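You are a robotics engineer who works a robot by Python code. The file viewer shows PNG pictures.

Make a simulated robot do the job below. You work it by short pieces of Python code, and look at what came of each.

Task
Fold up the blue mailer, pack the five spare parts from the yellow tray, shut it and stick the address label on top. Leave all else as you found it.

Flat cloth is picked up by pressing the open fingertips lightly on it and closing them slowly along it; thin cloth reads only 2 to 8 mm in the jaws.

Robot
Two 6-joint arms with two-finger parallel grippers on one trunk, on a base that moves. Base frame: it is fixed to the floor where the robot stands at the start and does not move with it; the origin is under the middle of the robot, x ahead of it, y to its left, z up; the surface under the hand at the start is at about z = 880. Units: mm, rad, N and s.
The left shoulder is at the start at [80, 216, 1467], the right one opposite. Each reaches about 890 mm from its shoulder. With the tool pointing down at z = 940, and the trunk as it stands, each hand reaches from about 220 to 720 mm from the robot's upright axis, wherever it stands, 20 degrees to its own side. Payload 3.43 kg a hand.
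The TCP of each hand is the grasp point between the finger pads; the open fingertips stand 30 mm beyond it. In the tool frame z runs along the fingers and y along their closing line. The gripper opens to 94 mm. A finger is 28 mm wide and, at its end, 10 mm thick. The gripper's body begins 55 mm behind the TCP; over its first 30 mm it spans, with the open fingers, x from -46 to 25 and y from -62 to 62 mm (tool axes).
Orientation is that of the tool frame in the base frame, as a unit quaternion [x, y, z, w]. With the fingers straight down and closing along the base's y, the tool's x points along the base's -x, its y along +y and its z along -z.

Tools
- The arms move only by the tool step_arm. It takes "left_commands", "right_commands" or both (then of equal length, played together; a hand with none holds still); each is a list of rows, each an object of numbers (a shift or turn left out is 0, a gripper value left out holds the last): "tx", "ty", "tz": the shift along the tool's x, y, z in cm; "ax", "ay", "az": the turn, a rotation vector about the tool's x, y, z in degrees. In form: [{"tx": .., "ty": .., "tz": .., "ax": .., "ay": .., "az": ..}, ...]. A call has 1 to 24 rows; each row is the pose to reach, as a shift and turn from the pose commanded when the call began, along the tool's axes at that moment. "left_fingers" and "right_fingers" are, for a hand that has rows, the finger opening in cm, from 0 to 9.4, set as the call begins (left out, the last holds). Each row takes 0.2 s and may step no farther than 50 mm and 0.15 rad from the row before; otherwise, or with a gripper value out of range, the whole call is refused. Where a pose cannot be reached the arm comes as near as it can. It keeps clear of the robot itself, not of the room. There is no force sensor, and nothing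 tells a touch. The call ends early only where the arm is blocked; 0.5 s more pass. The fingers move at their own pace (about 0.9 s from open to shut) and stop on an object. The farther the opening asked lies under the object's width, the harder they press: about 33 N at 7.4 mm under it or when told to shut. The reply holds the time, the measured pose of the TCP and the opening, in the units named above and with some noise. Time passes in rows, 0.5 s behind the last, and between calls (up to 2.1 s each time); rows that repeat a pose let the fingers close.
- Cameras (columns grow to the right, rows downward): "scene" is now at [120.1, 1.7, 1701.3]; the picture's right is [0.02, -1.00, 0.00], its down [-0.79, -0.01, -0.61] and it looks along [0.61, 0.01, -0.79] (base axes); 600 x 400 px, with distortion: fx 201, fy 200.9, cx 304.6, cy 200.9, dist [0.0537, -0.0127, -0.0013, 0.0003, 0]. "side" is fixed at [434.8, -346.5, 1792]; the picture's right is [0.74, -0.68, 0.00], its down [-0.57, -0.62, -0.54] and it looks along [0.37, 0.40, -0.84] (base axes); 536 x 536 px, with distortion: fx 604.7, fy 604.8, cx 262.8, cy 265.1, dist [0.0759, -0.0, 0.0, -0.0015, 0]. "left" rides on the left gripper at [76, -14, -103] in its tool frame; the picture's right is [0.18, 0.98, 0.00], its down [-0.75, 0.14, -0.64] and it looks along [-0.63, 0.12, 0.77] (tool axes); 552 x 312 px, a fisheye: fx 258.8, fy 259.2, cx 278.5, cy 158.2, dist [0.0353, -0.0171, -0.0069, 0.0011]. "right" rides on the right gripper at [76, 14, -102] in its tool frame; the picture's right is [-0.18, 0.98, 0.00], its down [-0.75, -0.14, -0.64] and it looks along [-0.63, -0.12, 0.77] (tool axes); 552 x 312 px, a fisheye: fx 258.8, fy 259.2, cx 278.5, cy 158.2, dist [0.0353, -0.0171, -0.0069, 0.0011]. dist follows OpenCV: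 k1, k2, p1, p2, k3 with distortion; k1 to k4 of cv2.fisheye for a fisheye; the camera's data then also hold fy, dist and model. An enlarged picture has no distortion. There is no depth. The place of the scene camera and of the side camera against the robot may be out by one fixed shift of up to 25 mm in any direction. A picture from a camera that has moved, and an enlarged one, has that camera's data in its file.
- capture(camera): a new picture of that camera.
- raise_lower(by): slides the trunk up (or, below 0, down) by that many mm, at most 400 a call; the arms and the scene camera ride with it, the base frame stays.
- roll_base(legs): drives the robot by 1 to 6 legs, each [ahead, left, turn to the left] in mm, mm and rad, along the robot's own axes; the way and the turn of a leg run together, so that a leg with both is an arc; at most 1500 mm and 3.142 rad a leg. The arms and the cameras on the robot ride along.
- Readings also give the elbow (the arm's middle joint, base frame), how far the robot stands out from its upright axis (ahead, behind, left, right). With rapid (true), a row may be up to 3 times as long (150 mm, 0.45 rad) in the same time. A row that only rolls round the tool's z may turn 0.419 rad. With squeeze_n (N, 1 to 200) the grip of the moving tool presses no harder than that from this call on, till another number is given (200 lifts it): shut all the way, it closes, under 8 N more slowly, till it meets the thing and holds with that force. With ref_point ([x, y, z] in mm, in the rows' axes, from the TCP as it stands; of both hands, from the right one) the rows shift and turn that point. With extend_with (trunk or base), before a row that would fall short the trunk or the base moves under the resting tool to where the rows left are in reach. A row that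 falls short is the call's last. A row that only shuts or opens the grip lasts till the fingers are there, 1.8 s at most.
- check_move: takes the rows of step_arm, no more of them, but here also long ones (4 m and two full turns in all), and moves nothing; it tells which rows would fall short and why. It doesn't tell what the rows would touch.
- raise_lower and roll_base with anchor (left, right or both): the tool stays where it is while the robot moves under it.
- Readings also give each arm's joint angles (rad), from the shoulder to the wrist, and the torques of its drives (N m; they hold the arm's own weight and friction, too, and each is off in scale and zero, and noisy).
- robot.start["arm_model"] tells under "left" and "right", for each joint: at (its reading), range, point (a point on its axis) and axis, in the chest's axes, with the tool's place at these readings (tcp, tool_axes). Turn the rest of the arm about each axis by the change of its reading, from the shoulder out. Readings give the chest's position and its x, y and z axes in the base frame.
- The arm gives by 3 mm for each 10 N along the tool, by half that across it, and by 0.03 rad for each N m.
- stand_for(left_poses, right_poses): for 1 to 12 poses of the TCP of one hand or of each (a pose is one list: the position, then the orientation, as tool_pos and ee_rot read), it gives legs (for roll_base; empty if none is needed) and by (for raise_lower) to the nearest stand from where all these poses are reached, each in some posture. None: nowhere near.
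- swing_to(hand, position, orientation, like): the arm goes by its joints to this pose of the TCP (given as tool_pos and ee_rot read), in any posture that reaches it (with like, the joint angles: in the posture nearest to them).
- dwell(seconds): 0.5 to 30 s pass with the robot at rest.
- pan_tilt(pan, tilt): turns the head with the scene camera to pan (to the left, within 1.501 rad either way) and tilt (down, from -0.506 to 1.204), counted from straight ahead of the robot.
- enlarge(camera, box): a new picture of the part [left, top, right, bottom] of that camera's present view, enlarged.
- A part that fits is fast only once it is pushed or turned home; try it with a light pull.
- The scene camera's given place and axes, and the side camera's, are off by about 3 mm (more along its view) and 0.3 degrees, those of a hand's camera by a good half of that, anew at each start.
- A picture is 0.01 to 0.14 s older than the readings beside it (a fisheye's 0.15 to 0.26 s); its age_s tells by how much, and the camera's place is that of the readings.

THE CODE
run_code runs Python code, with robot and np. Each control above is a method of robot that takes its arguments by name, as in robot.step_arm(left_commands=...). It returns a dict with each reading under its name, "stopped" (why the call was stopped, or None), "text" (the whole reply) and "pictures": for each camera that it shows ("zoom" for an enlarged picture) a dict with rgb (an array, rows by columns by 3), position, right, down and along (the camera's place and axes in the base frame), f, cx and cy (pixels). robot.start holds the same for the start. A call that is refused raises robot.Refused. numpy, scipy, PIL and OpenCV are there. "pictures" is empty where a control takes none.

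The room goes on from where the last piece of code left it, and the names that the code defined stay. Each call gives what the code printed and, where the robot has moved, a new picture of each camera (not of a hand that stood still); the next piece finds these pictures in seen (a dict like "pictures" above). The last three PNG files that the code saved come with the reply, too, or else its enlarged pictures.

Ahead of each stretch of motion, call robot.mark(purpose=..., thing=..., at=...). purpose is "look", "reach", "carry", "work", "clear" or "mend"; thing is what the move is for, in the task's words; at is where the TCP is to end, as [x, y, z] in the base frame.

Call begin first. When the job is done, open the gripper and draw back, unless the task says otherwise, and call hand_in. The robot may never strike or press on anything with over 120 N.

Request:
begin()

```text
The code runs in /workdir/runs/start0.
clock: 0.0
left_tool_pos: [590.6, 241.9, 1063.0]
left_ee_rot: [0.0, 1.0, 0.001, 0.0]
left_grip_width: 94.1
left_joint angles: [0.052, 0.506, 0.0, 1.506, 0.0, -2.011, -0.052]
left_joint torques: [0.02, 14.7, 0.71, 7.59, 0.03, 0.23, -0.24]
left_elbow: [288.1, 226.1, 1167.3]
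right_tool_pos: [590.3, -272.6, 1065.1]
right_ee_rot: [0.0, 1.0, 0.001, 0.0]
right_grip_width: 94.2
right_joint angles: [0.115, 0.511, 0.0, 1.499, 0.0, -2.011, -0.115]
right_joint torques: [-0.34, 18.84, 0.13, 5.95, -0.27, -0.08, -0.08]
right_elbow: [286.1, -239.2, 1171.4]
trunk travel left (down, up): [-798.0, 42.0]
robot x, y, heading: [0.7, -0.8, 0.005]
stands out: [637.0, 332.0, 305.0, 336.0]
chest position: [0.8, -0.5, 1467.3]
chest axes: [[1.0, 0.0, -0.0003], [0.0, 1.0, 0.0], [0.0003, 0.0, 1.0]]
head pan, tilt: [0.019, 0.918]
at 0 s; pictures: scene, right, left, side
```

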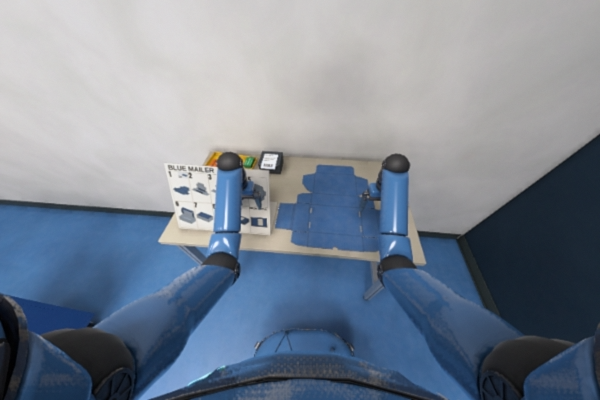

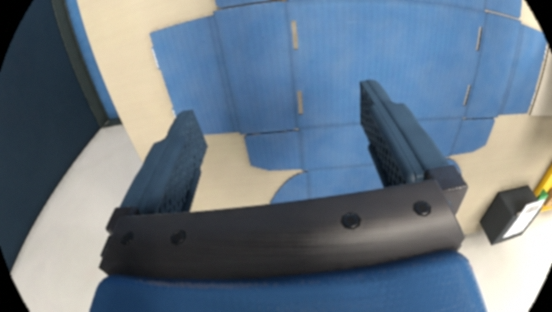

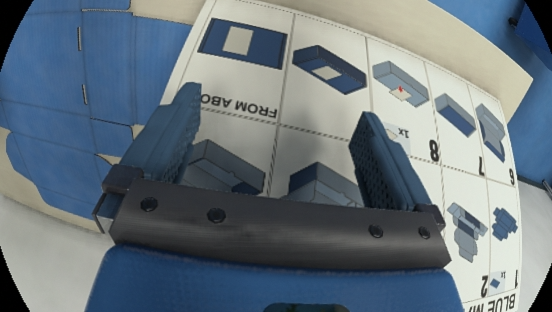

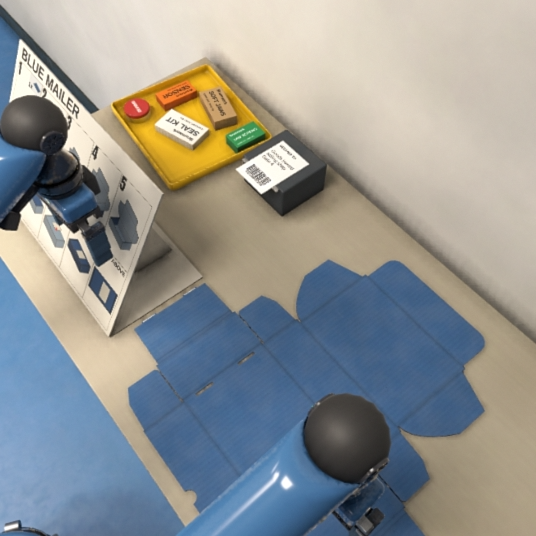

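```python
from PIL import Image
import cv2, json
print(robot.start.keys())
print({k:v for k,v in robot.start['pictures']['scene'].items() if k!='rgb'})
print(robot.start['arm_model'])
def save(p,name,scale=1):
    im=Image.fromarray(p['rgb'] if isinstance(p,dict) else p)
    if scale!=1: im=im.resize((int(im.width*scale),int(im.height*scale)),Image.LANCZOS)
    im.save(name)
r=robot.enlarge(camera='scene',box=[155,145,285,245]); print(r['text']); z1=r['pictures']['zoom']; save(z1,'a.png'); print(z1['rgb'].shape)
r=robot.enlarge(camera='scene',box=[265,150,405,260]); z2=r['pictures']['zoom']; save(z2,'b.png')
r=robot.enlarge(camera='side',box=[100,40,340,230]); z3=r['pictures']['zoom']; save(z3,'c.png')
```

```text
dict_keys(['stopped', 'text', 'clock', 'left_tool_pos', 'left_ee_rot', 'left_grip_width', 'left_joint angles', 'left_joint torques', 'left_elbow', 'right_tool_pos', 'right_ee_rot', 'right_grip_width', 'right_joint angles', 'right_joint torques', 'right_elbow', 'trunk travel left (down, up)', 'robot x, y, heading', 'stands out', 'chest position', 'chest axes', 'head pan, tilt', 'pictures', 'arm_model'])
{'position': array([1.2010e+02, 1.7000e+00, 1.7013e+03]), 'right': array([ 0.0187, -0.9998,  0.    ]), 'down': array([-0.7947, -0.0149, -0.6068]), 'along': array([ 0.6067,  0.0114, -0.7949]), 'f': 201.0, 'cx': 304.6, 'cy': 200.9, 'fy': 200.9, 'dist': array([ 0.0537, -0.0127, -0.0013,  0.0003,  0.    ]), 'model': 'radial', 'age_s': 0.021}
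{'left': {'at': [0.05288, 0.50545, 0.0, 1.50657, 0.0, -2.0101, -0.05271], 'range': [[-1.8675, 1.8675], [-1.15192, 2.16421], [0.0, 0.0], [0.03491, 2.56563], [-2.86234, 2.86234], [-2.00713, 2.00713], [-3.00197, 3.00197]], 'point': [[79.5, 215.6, 102.1], [79.6, 215.6, 0.2], [132.2, 218.4, -94.9], [287.3, 226.6, -298.9], [394.8, 232.3, -288.9], [589.8, 242.6, -196.6], [589.9, 242.6, -266.6]], 'axis': [[-0.0003, 0.0, 1.0], [0.0528, -0.9986, 0.0], [0.0, 0.0, 0.0], [0.0528, -0.9986, 0.0], [-0.9028, -0.0477, -0.4274], [0.0528, -0.9986, 0.0], [-0.0023, -0.0001, 1.0]], 'slides': [False, False, False, False, False, False, False], 'tcp': [590.2, 242.6, -401.6], 'tool_axes': [[-1.0, 0.0, -0.0023], [0.0, 1.0, 0.0001], [0.0023, 0.0001, -1.0]]}, 'right': {'at': [0.11484, 0.51121, 0.0, 1.49906, 0.0, -2.00992, -0.11484], 'range': [[-1.8675, 1.8675], [-1.15192, 2.16421], [0.0, 0.0], [0.03491, 2.56563], [-2.86234, 2.86234], [-2.00713, 2.00713], [-3.00197, 3.00197]], 'point': [[79.5, -215.6, 102.1], [79.6, -215.6, 0.2], [132.4, -221.7, -94.6], [287.9, -239.6, -297.7], [394.9, -252.0, -287.9], [589.0, -274.4, -196.0], [589.0, -274.4, -266.0]], 'axis': [[0.0003, 0.0, -1.0], [-0.1146, -0.9934, 0.0], [0.0, 0.0, 0.0], [-0.1146, -0.9934, 0.0], [0.8989, -0.1037, 0.4258], [-0.1146, -0.9934, 0.0], [0.0006, -0.0001, -1.0]], 'slides': [False, False, False, False, False, False, False], 'tcp': [589.1, -274.4, -401.0], 'tool_axes': [[-1.0, 0.0, -0.0006], [0.0, 1.0, -0.0001], [0.0006, -0.0001, -1.0]]}}
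3.97 times; it has an f, cx and cy of its own
(396, 600, 3)
at 0 s; pictures: a.png, b.png, c.png
```

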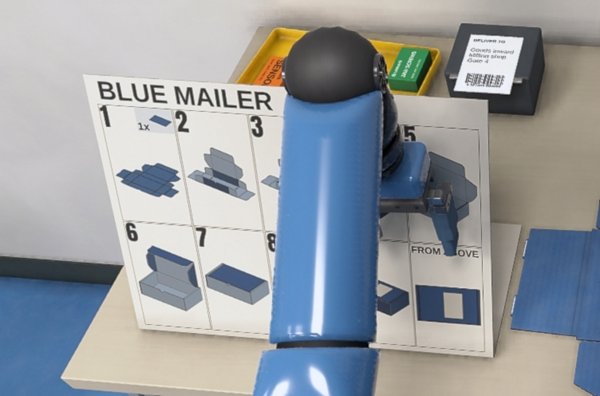

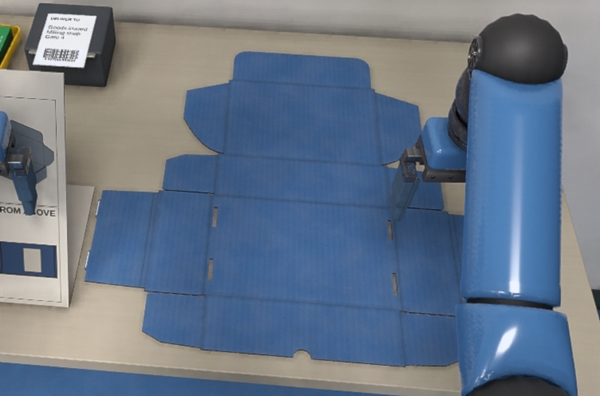

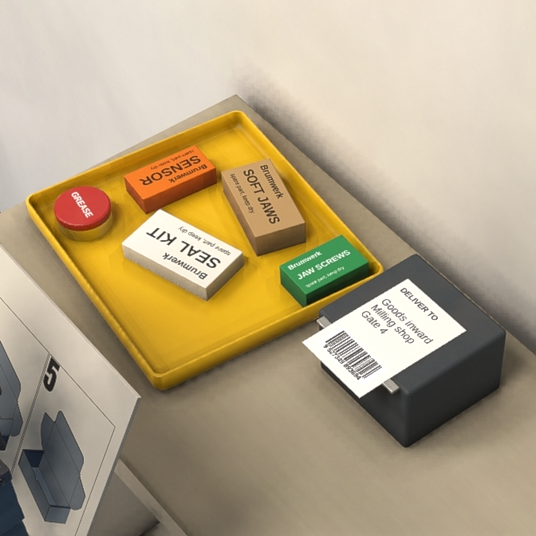

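```python
def zoom(cam,box,name=None):
    r=robot.enlarge(camera=cam,box=box); z=r['pictures']['zoom']
    if name: save(z,name)
    return z
z=zoom('scene',[160,165,230,235],'a.png')
z=zoom('left',[170,0,530,312]); save(z['rgb'][::-1,::-1],'b.png',1.6)
z=zoom('side',[0,130,180,340],'c.png')
```

```text
at 0 s; pictures: a.png, b.png, c.png
```

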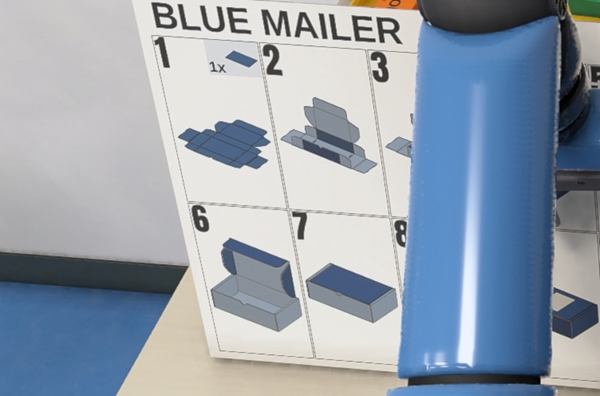

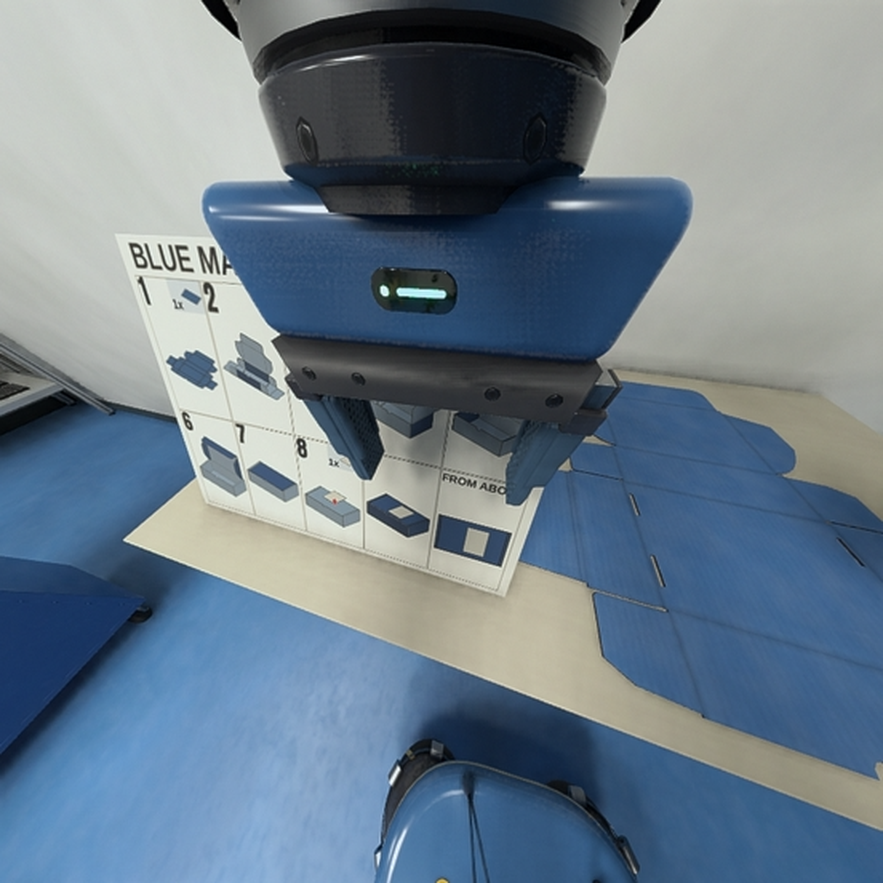

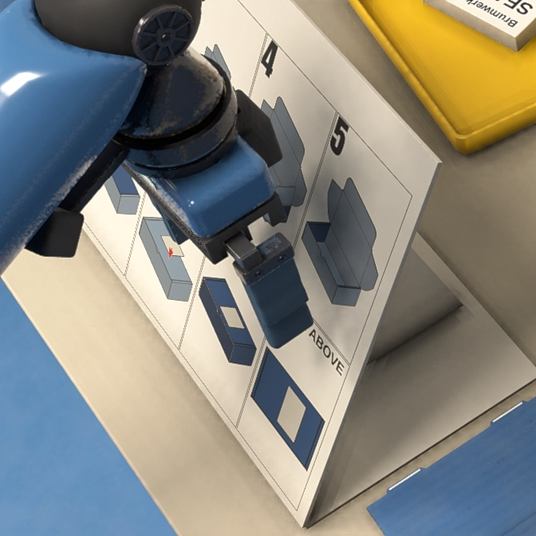

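```python
z=zoom('scene',[168,172,213,202],'a.png')
z=zoom('left',[190,0,350,130]); save(z['rgb'][::-1,::-1],'b.png',1.6)
z=zoom('left',[330,40,530,290]); save(z['rgb'][::-1,::-1],'c.png',1.6)
```

```text
at 0 s; pictures: a.png, b.png, c.png
```

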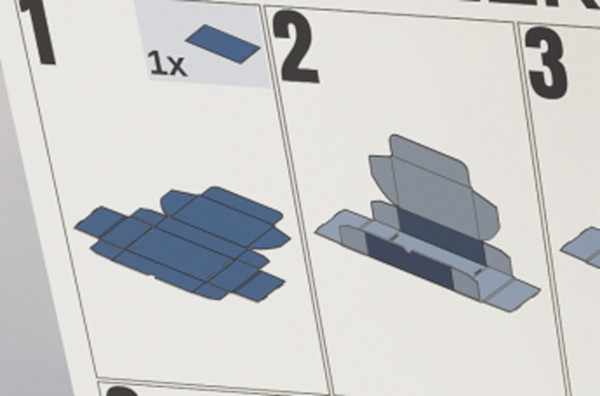

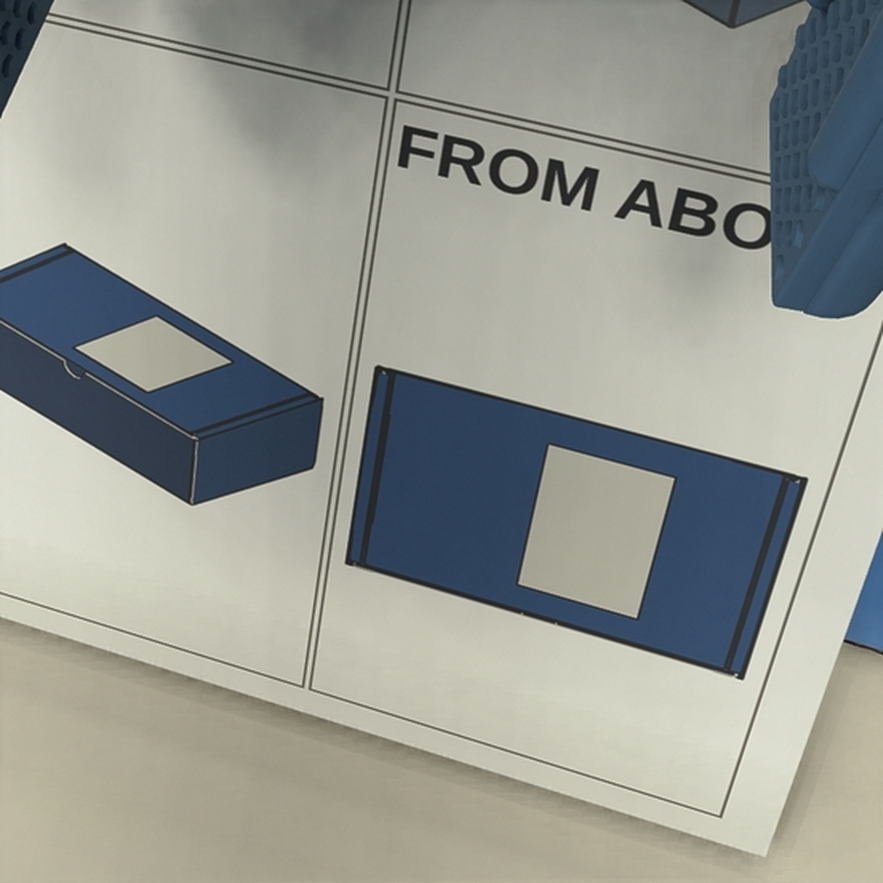

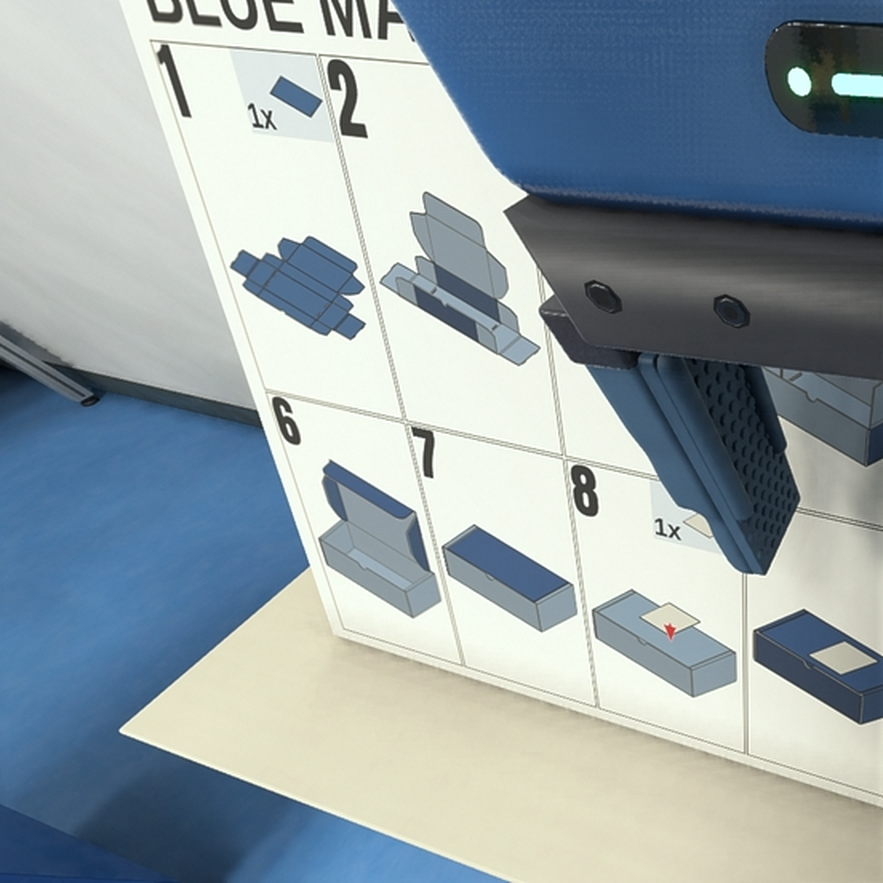

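```python
from scipy.spatial.transform import Rotation as Rot
from PIL import ImageDraw
def cam_R(p): return np.array([p['right'],p['down'],p['along']],float)
def project(p,P):
    P=np.asarray(P,float); sh=P.shape[:-1]; P=P.reshape(-1,3)
    c=(P-np.array(p['position']))@cam_R(p).T
    f=p['f']; fy=p.get('fy',f); d=p.get('dist',None); m=p.get('model',None)
    if m is not None and 'fish' in str(m):
        r=np.hypot(c[:,0],c[:,1]); th=np.arctan2(r,c[:,2])
        td=th*(1+d[0]*th**2+d[1]*th**4+d[2]*th**6+d[3]*th**8)
        s=td/np.maximum(r,1e-9); x=c[:,0]*s; y=c[:,1]*s
    else:
        zz=np.where(c[:,2]>1e-3,c[:,2],1e-3)
        x=c[:,0]/zz; y=c[:,1]/zz
        if d is not None and np.any(np.array(d)!=0):
            r2=x*x+y*y; k=1+d[0]*r2+d[1]*r2**2+d[4]*r2**3
            x,y=x*k+2*d[2]*x*y+d[3]*(r2+2*x*x), y*k+d[2]*(r2+2*y*y)+2*d[3]*x*y
    return np.stack([f*x+p['cx'],fy*y+p['cy']],-1).reshape(sh+(2,))
def ray(p,uv):
    f=p['f']; fy=p.get('fy',f); d=p.get('dist',None); m=p.get('model',None)
    K=np.array([[f,0,p['cx']],[0,fy,p['cy']],[0,0,1.]])
    u=np.array(uv,float).reshape(1,1,2)
    if m is not None and 'fish' in str(m):
        q=cv2.fisheye.undistortPoints(u,K,np.array(d,float)[:4]).ravel()
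    elif d is not None:
        q=cv2.undistortPoints(u,K,np.array(d,float)).ravel()
    else: q=np.array([(uv[0]-p['cx'])/f,(uv[1]-p['cy'])/fy])
    v=np.array([q[0],q[1],1.])@cam_R(p); return v/np.linalg.norm(v)
def onz(p,uv,z):
    v=ray(p,uv); o=np.array(p['position'],float); return o+v*(z-o[2])/v[2]
def tri(obs):
    A=np.zeros((3,3)); b=np.zeros(3)
    for p,uv in obs:
        v=ray(p,uv); M=np.eye(3)-np.outer(v,v); A+=M; b+=M@np.array(p['position'],float)
    X=np.linalg.solve(A,b)
    res=[np.linalg.norm(np.cross(X-np.array(p['position']),ray(p,uv))) for p,uv in obs]
    return X,np.round(res,1)
def ortho(p,x0,x1,y0,y1,z,s=2.0,grid=50,name=None):
    # picture up = +x, picture left = +y
    H=int((x1-x0)*s); W=int((y1-y0)*s)
    xs=x1-(np.arange(H))/s; ys=y1-(np.arange(W))/s
    P=np.stack([np.repeat(xs[:,None],W,1),np.repeat(ys[None,:],H,0),np.full((H,W),z)],-1)
    uv=project(p,P).astype(np.float32)
    im=cv2.remap(np.ascontiguousarray(p['rgb']),uv[...,0],uv[...,1],cv2.INTER_CUBIC)
    I=Image.fromarray(im); D=ImageDraw.Draw(I)
    if grid:
        for x in np.arange(np.ceil(x0/grid)*grid,x1,grid):
            D.text((1,(x1-x)*s-5),str(int(x)),fill=(255,0,0))
            for y in np.arange(np.ceil(y0/grid)*grid,y1,grid):
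                u=(y1-y)*s; v=(x1-x)*s
                D.line([u-3,v,u+3,v],fill=(255,0,0)); D.line([u,v-3,u,v+3],fill=(255,0,0))
        for y in np.arange(np.ceil(y0/grid)*grid,y1,grid): D.text(((y1-y)*s-8,1),str(int(y)),fill=(255,0,0))
    if name: I.save(name)
    return np.array(I)
S0=robot.start['pictures']
for k in S0: print(k,{a:b for a,b in S0[k].items() if a!='rgb'})
print({a:b for a,b in z2.items() if a!='rgb'})
zs=zoom('side',[110,230,510,536])
zr=zoom('right',[120,0,552,250])
ortho(z2,380,920,-450,200,880,1.8,name='a.png')
ortho(zs,380,920,-450,200,880,1.8,name='b.png')
ortho(S0['right'],380,920,-450,200,880,1.8,name='c.png');
```

```text
scene {'position': array([1.2010e+02, 1.7000e+00, 1.7013e+03]), 'right': array([ 0.0187, -0.9998,  0.    ]), 'down': array([-0.7947, -0.0149, -0.6068]), 'along': array([ 0.6067,  0.0114, -0.7949]), 'f': 201.0, 'cx': 304.6, 'cy': 200.9, 'fy': 200.9, 'dist': array([ 0.0537, -0.0127, -0.0013,  0.0003,  0.    ]), 'model': 'radial', 'age_s': 0.021}
right {'position': array([ 513.3, -261.1, 1168.8]), 'right': array([ 1.846e-01,  9.828e-01, -6.000e-04]), 'down': array([ 0.7547, -0.1413,  0.6407]), 'along': array([ 0.6297, -0.1187, -0.7678]), 'f': 258.8, 'cx': 278.5, 'cy': 158.2, 'fy': 259.2, 'dist': array([ 0.0353, -0.0171, -0.0069,  0.0011]), 'model': 'fisheye', 'age_s': 0.206}
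left {'position': array([ 514.5,  229.1, 1167.2]), 'right': array([-1.856e-01,  9.826e-01,  5.000e-04]), 'down': array([0.7525, 0.1418, 0.6431]), 'along': array([ 0.632 ,  0.1198, -0.7657]), 'f': 258.8, 'cx': 278.5, 'cy': 158.2, 'fy': 259.2, 'dist': array([ 0.0353, -0.0171, -0.0069,  0.0011]), 'model': 'fisheye', 'age_s': 0.198}
side {'position': array([ 434.8, -346.5, 1792. ]), 'right': array([ 0.7352, -0.6778,  0.    ]), 'down': array([-0.5692, -0.6174, -0.5429]), 'along': array([ 0.368 ,  0.3992, -0.8398]), 'f': 604.7, 'cx': 262.8, 'cy': 265.1, 'fy': 604.8, 'dist': array([ 0.0759, -0.    ,  0.    , -0.0015,  0.    ]), 'model': 'radial', 'age_s': 0.049}
{'position': array([1.2010e+02, 1.7000e+00, 1.7013e+03]), 'right': array([ 0.0187, -0.9998,  0.    ]), 'down': array([-0.7947, -0.0149, -0.6068]), 'along': array([ 0.6067,  0.0114, -0.7949]), 'f': 726.9, 'cx': 192.1, 'cy': 182.9, 'age_s': 0.021}
at 0 s; pictures: a.png, b.png, c.png
```

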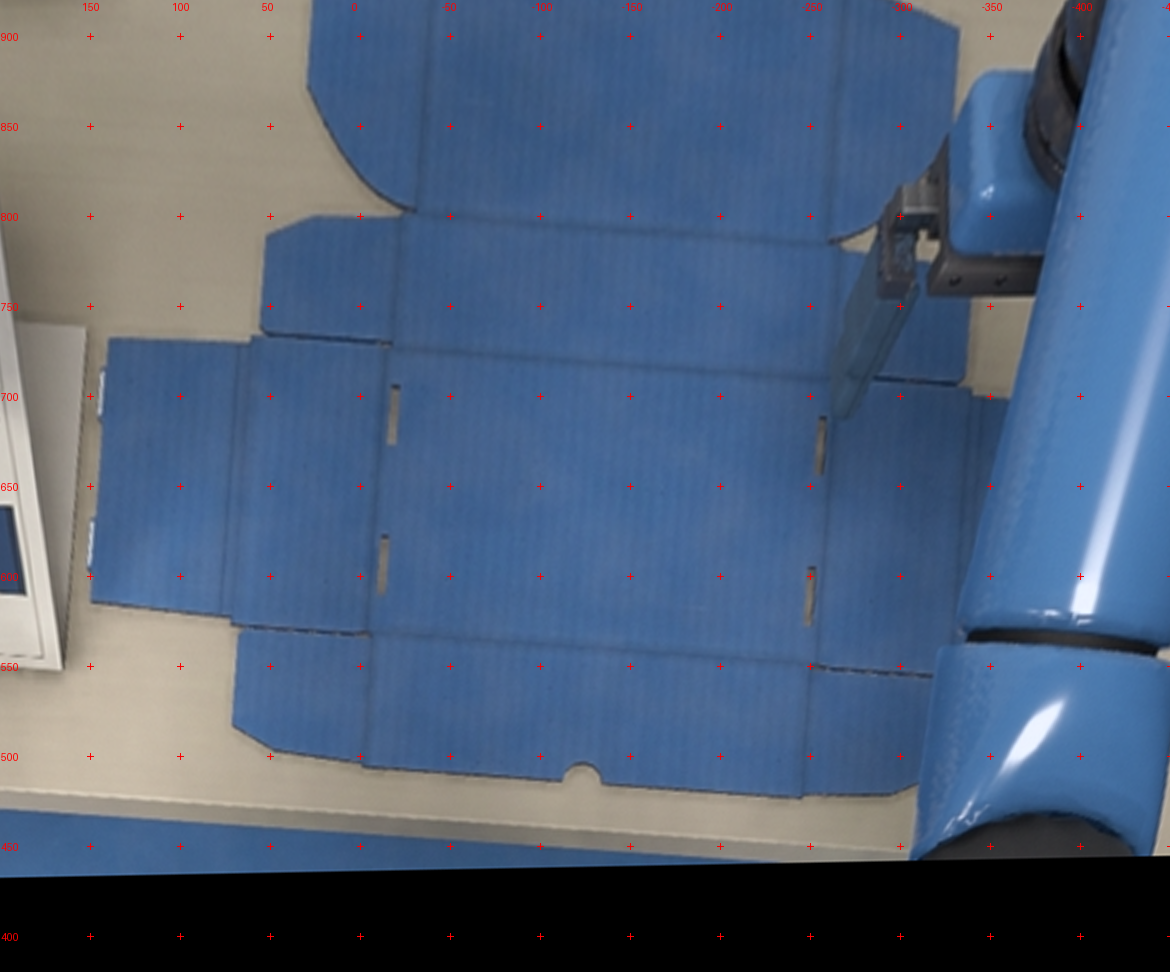

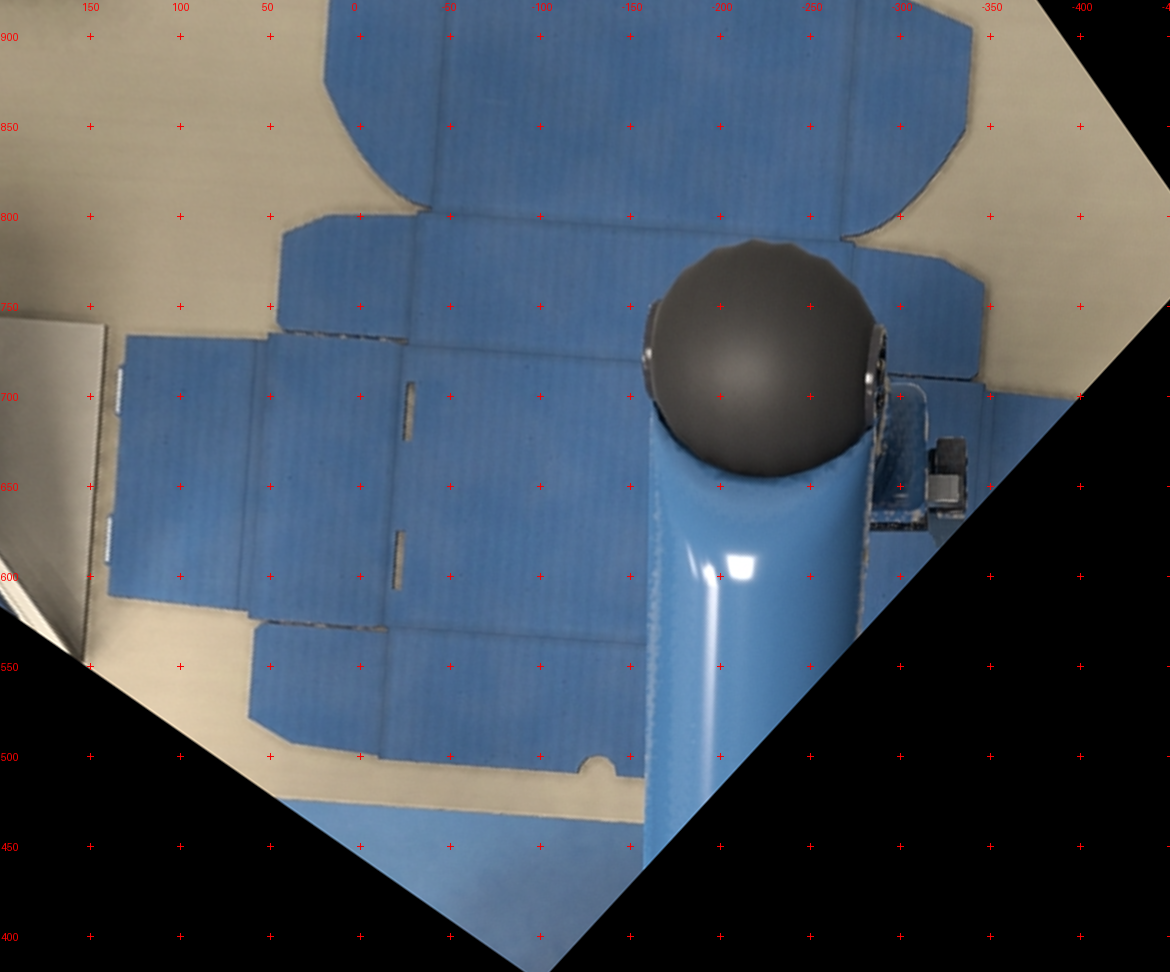

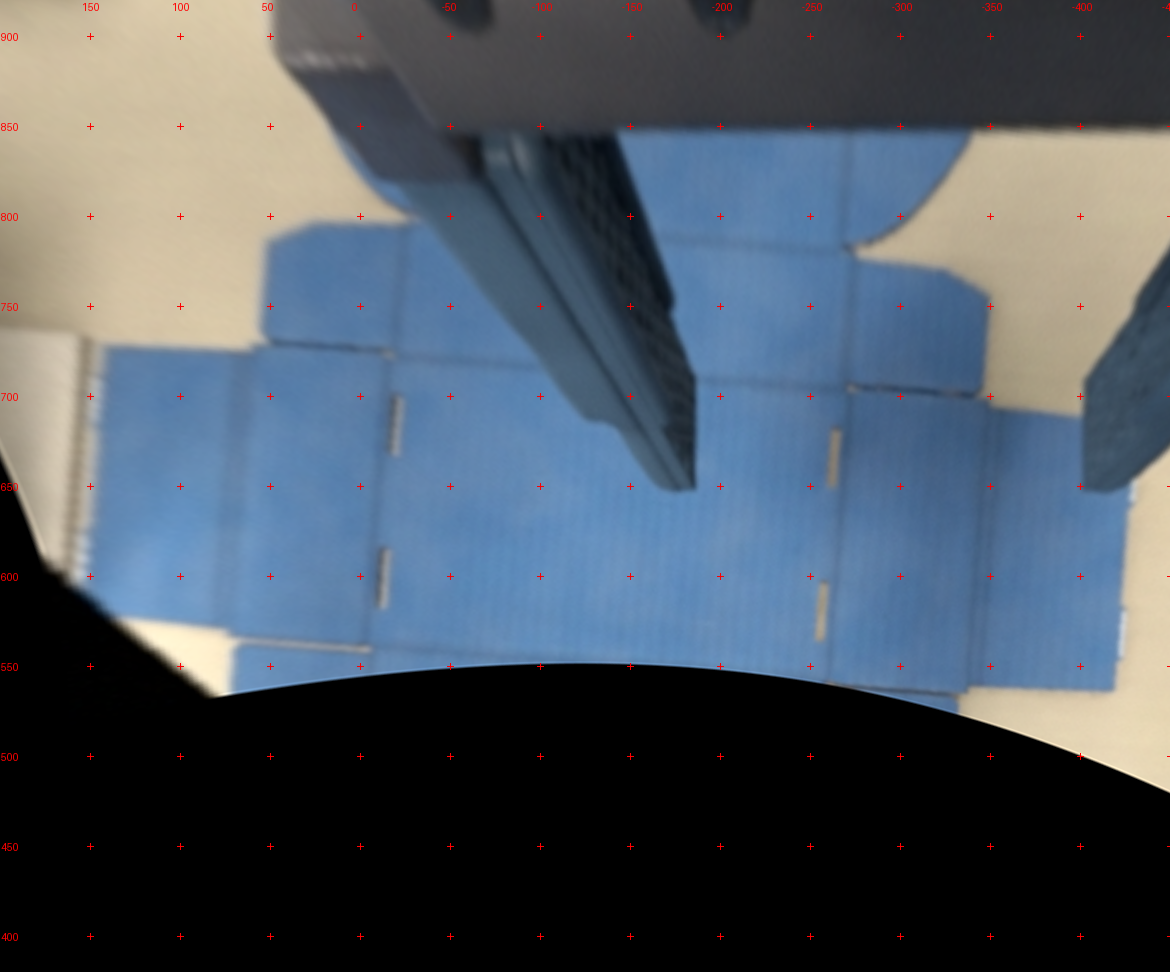

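```python
def zoom_at(cam,base,P,half):
    uv=project(base,np.array(P,float)); H,W=base['rgb'].shape[:2]
    hx=half; hy=half*(H/W if cam in('scene',) else 1)
    box=[max(0,uv[0]-hx),max(0,uv[1]-hy),min(W,uv[0]+hx),min(H,uv[1]+hy)]
    return zoom(cam,[int(round(b)) for b in box])
zL=zoom_at('left',S0['left'],[650,20,880],70)
zR=zoom_at('right',S0['right'],[650,20,880],70)
zSc=zoom_at('scene',S0['scene'],[650,20,880],33)
zSi=zoom_at('side',S0['side'],[650,20,880],90)
ims=[ortho(z,550,760,-60,170,880,3,grid=20) for z in (zL,zR,zSc,zSi)]
save(np.vstack([np.hstack(ims[:2]),np.hstack(ims[2:])]),'a.png')
```

```text
at 0 s; pictures: a.png
```

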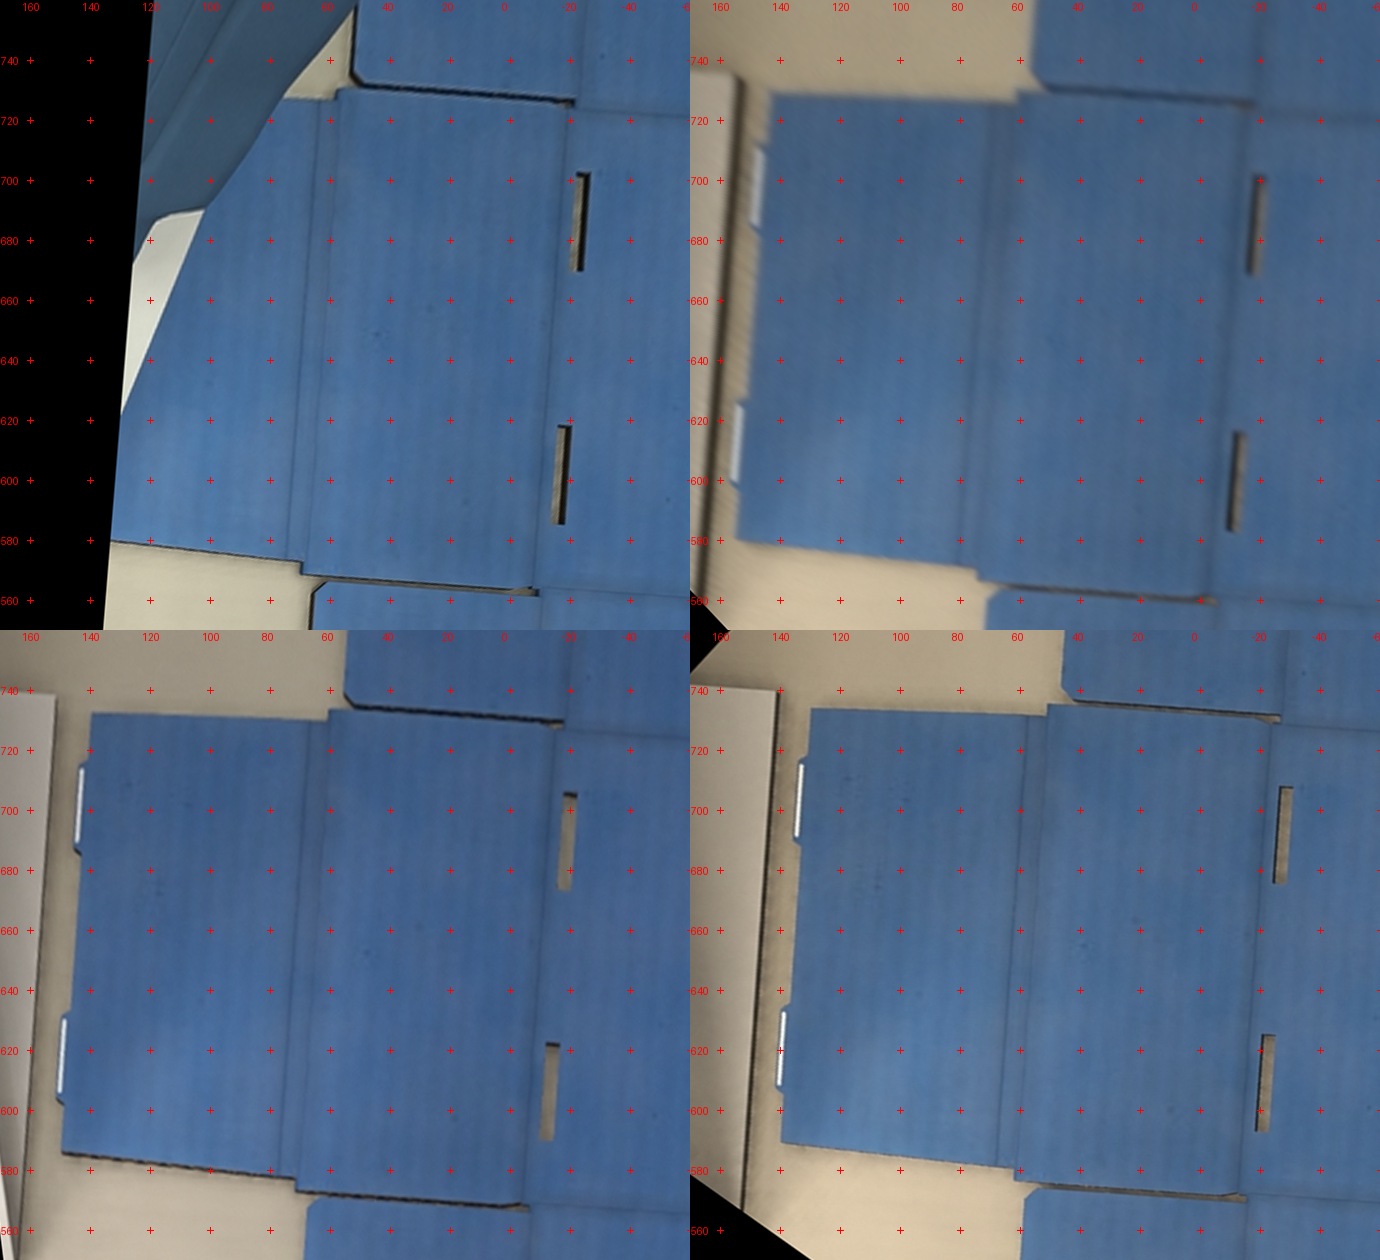

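```python
a=zoom('side',[60,195,135,270]); b=zoom('left',[340,95,440,195]); c=zoom('left',[130,70,230,170]); d=zoom('scene',[235,180,280,215])
save(np.hstack([a['rgb'],np.pad(d['rgb'],((0,536-d['rgb'].shape[0]),(0,0),(0,0)))]),'a.png',1.3)
save(np.hstack([b['rgb'][::-1,::-1],c['rgb'][::-1,::-1]]),'b.png',1.3)
e=zoom('scene',[150,140,450,330],'c.png'); save(e,'c.png',2)
```

```text
at 0 s; pictures: a.png, b.png, c.png
```

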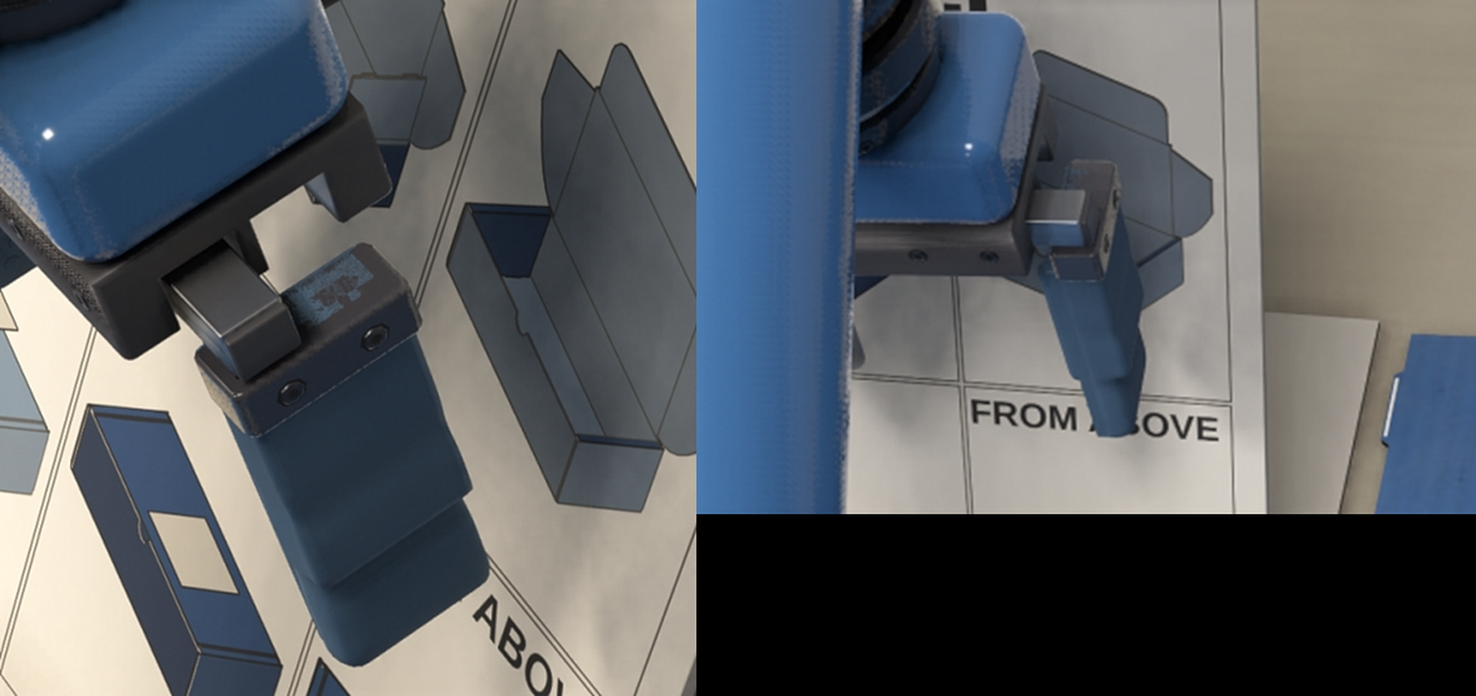

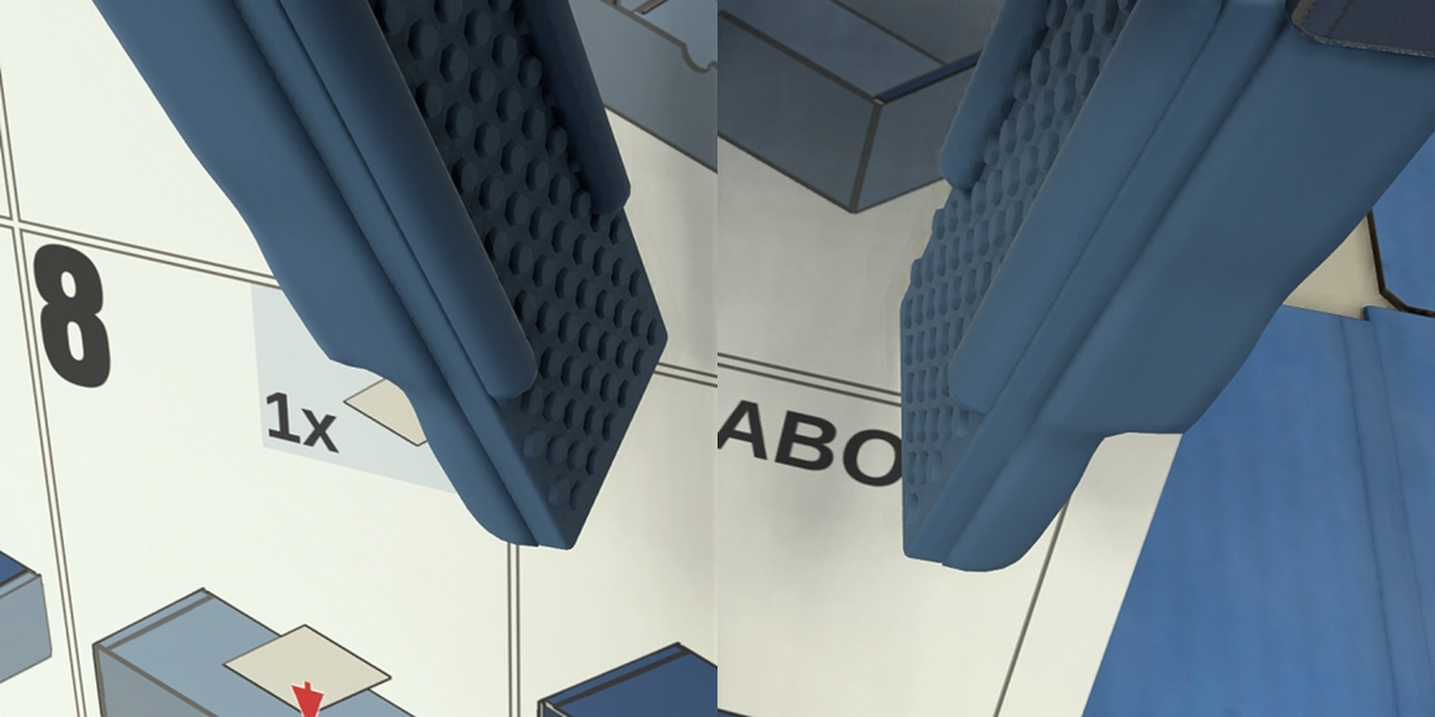

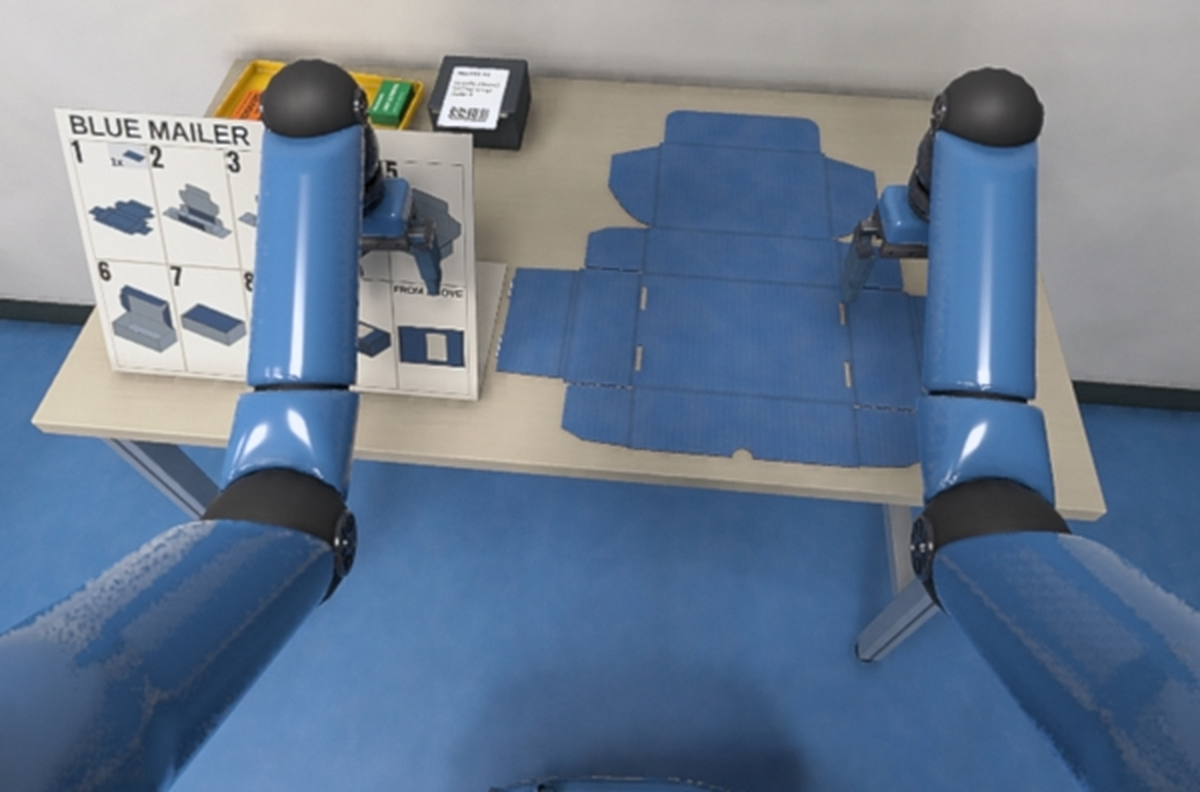

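```python
ZT=882.5
def ortho_f(p,c,yaw,u0,u1,v0,v1,z,s=2.0,grid=20,name=None,lab=True):
    H=int((u1-u0)*s); W=int((v1-v0)*s)
    us=u1-np.arange(H)/s; vs=v1-np.arange(W)/s
    U,V=np.meshgrid(us,vs,indexing='ij'); cs,sn=np.cos(yaw),np.sin(yaw)
    P=np.stack([c[0]+cs*U-sn*V,c[1]+sn*U+cs*V,np.full((H,W),z)],-1)
    uv=project(p,P).astype(np.float32)
    im=cv2.remap(np.ascontiguousarray(p['rgb']),uv[...,0],uv[...,1],cv2.INTER_CUBIC)
    I=Image.fromarray(im); D=ImageDraw.Draw(I)
    if grid:
        for x in np.arange(np.ceil(u0/grid)*grid,u1,grid):
            D.text((1,(u1-x)*s-5),str(int(x)),fill=(255,0,0))
            for y in np.arange(np.ceil(v0/grid)*grid,v1,grid):
                a=(v1-y)*s; b=(u1-x)*s
                D.line([a-2,b,a+2,b],fill=(255,0,0)); D.line([a,b-2,a,b+2],fill=(255,0,0))
        for y in np.arange(np.ceil(v0/grid)*grid,v1,grid): D.text(((v1-y)*s-8,1),str(int(y)),fill=(255,0,0))
    if name: I.save(name)
    return np.array(I)
zR2=zoom_at('right',S0['right'],[620,-262,880],75)
zSc2=zoom_at('scene',S0['scene'],[620,-262,880],30)
zL2=zoom_at('left',S0['left'],[620,-262,880],50)
ims=[ortho(z,530,720,-330,-200,ZT,4,grid=10) for z in (zR2,zSc2,zL2)]
save(np.hstack(ims),'a.png')
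ims=[ortho(z,550,740,-50,30,ZT,4.5,grid=10) for z in (zL,zR,zSc,zSi)]
save(np.hstack(ims),'b.png')
```

```text
at 0 s; pictures: a.png, b.png
```

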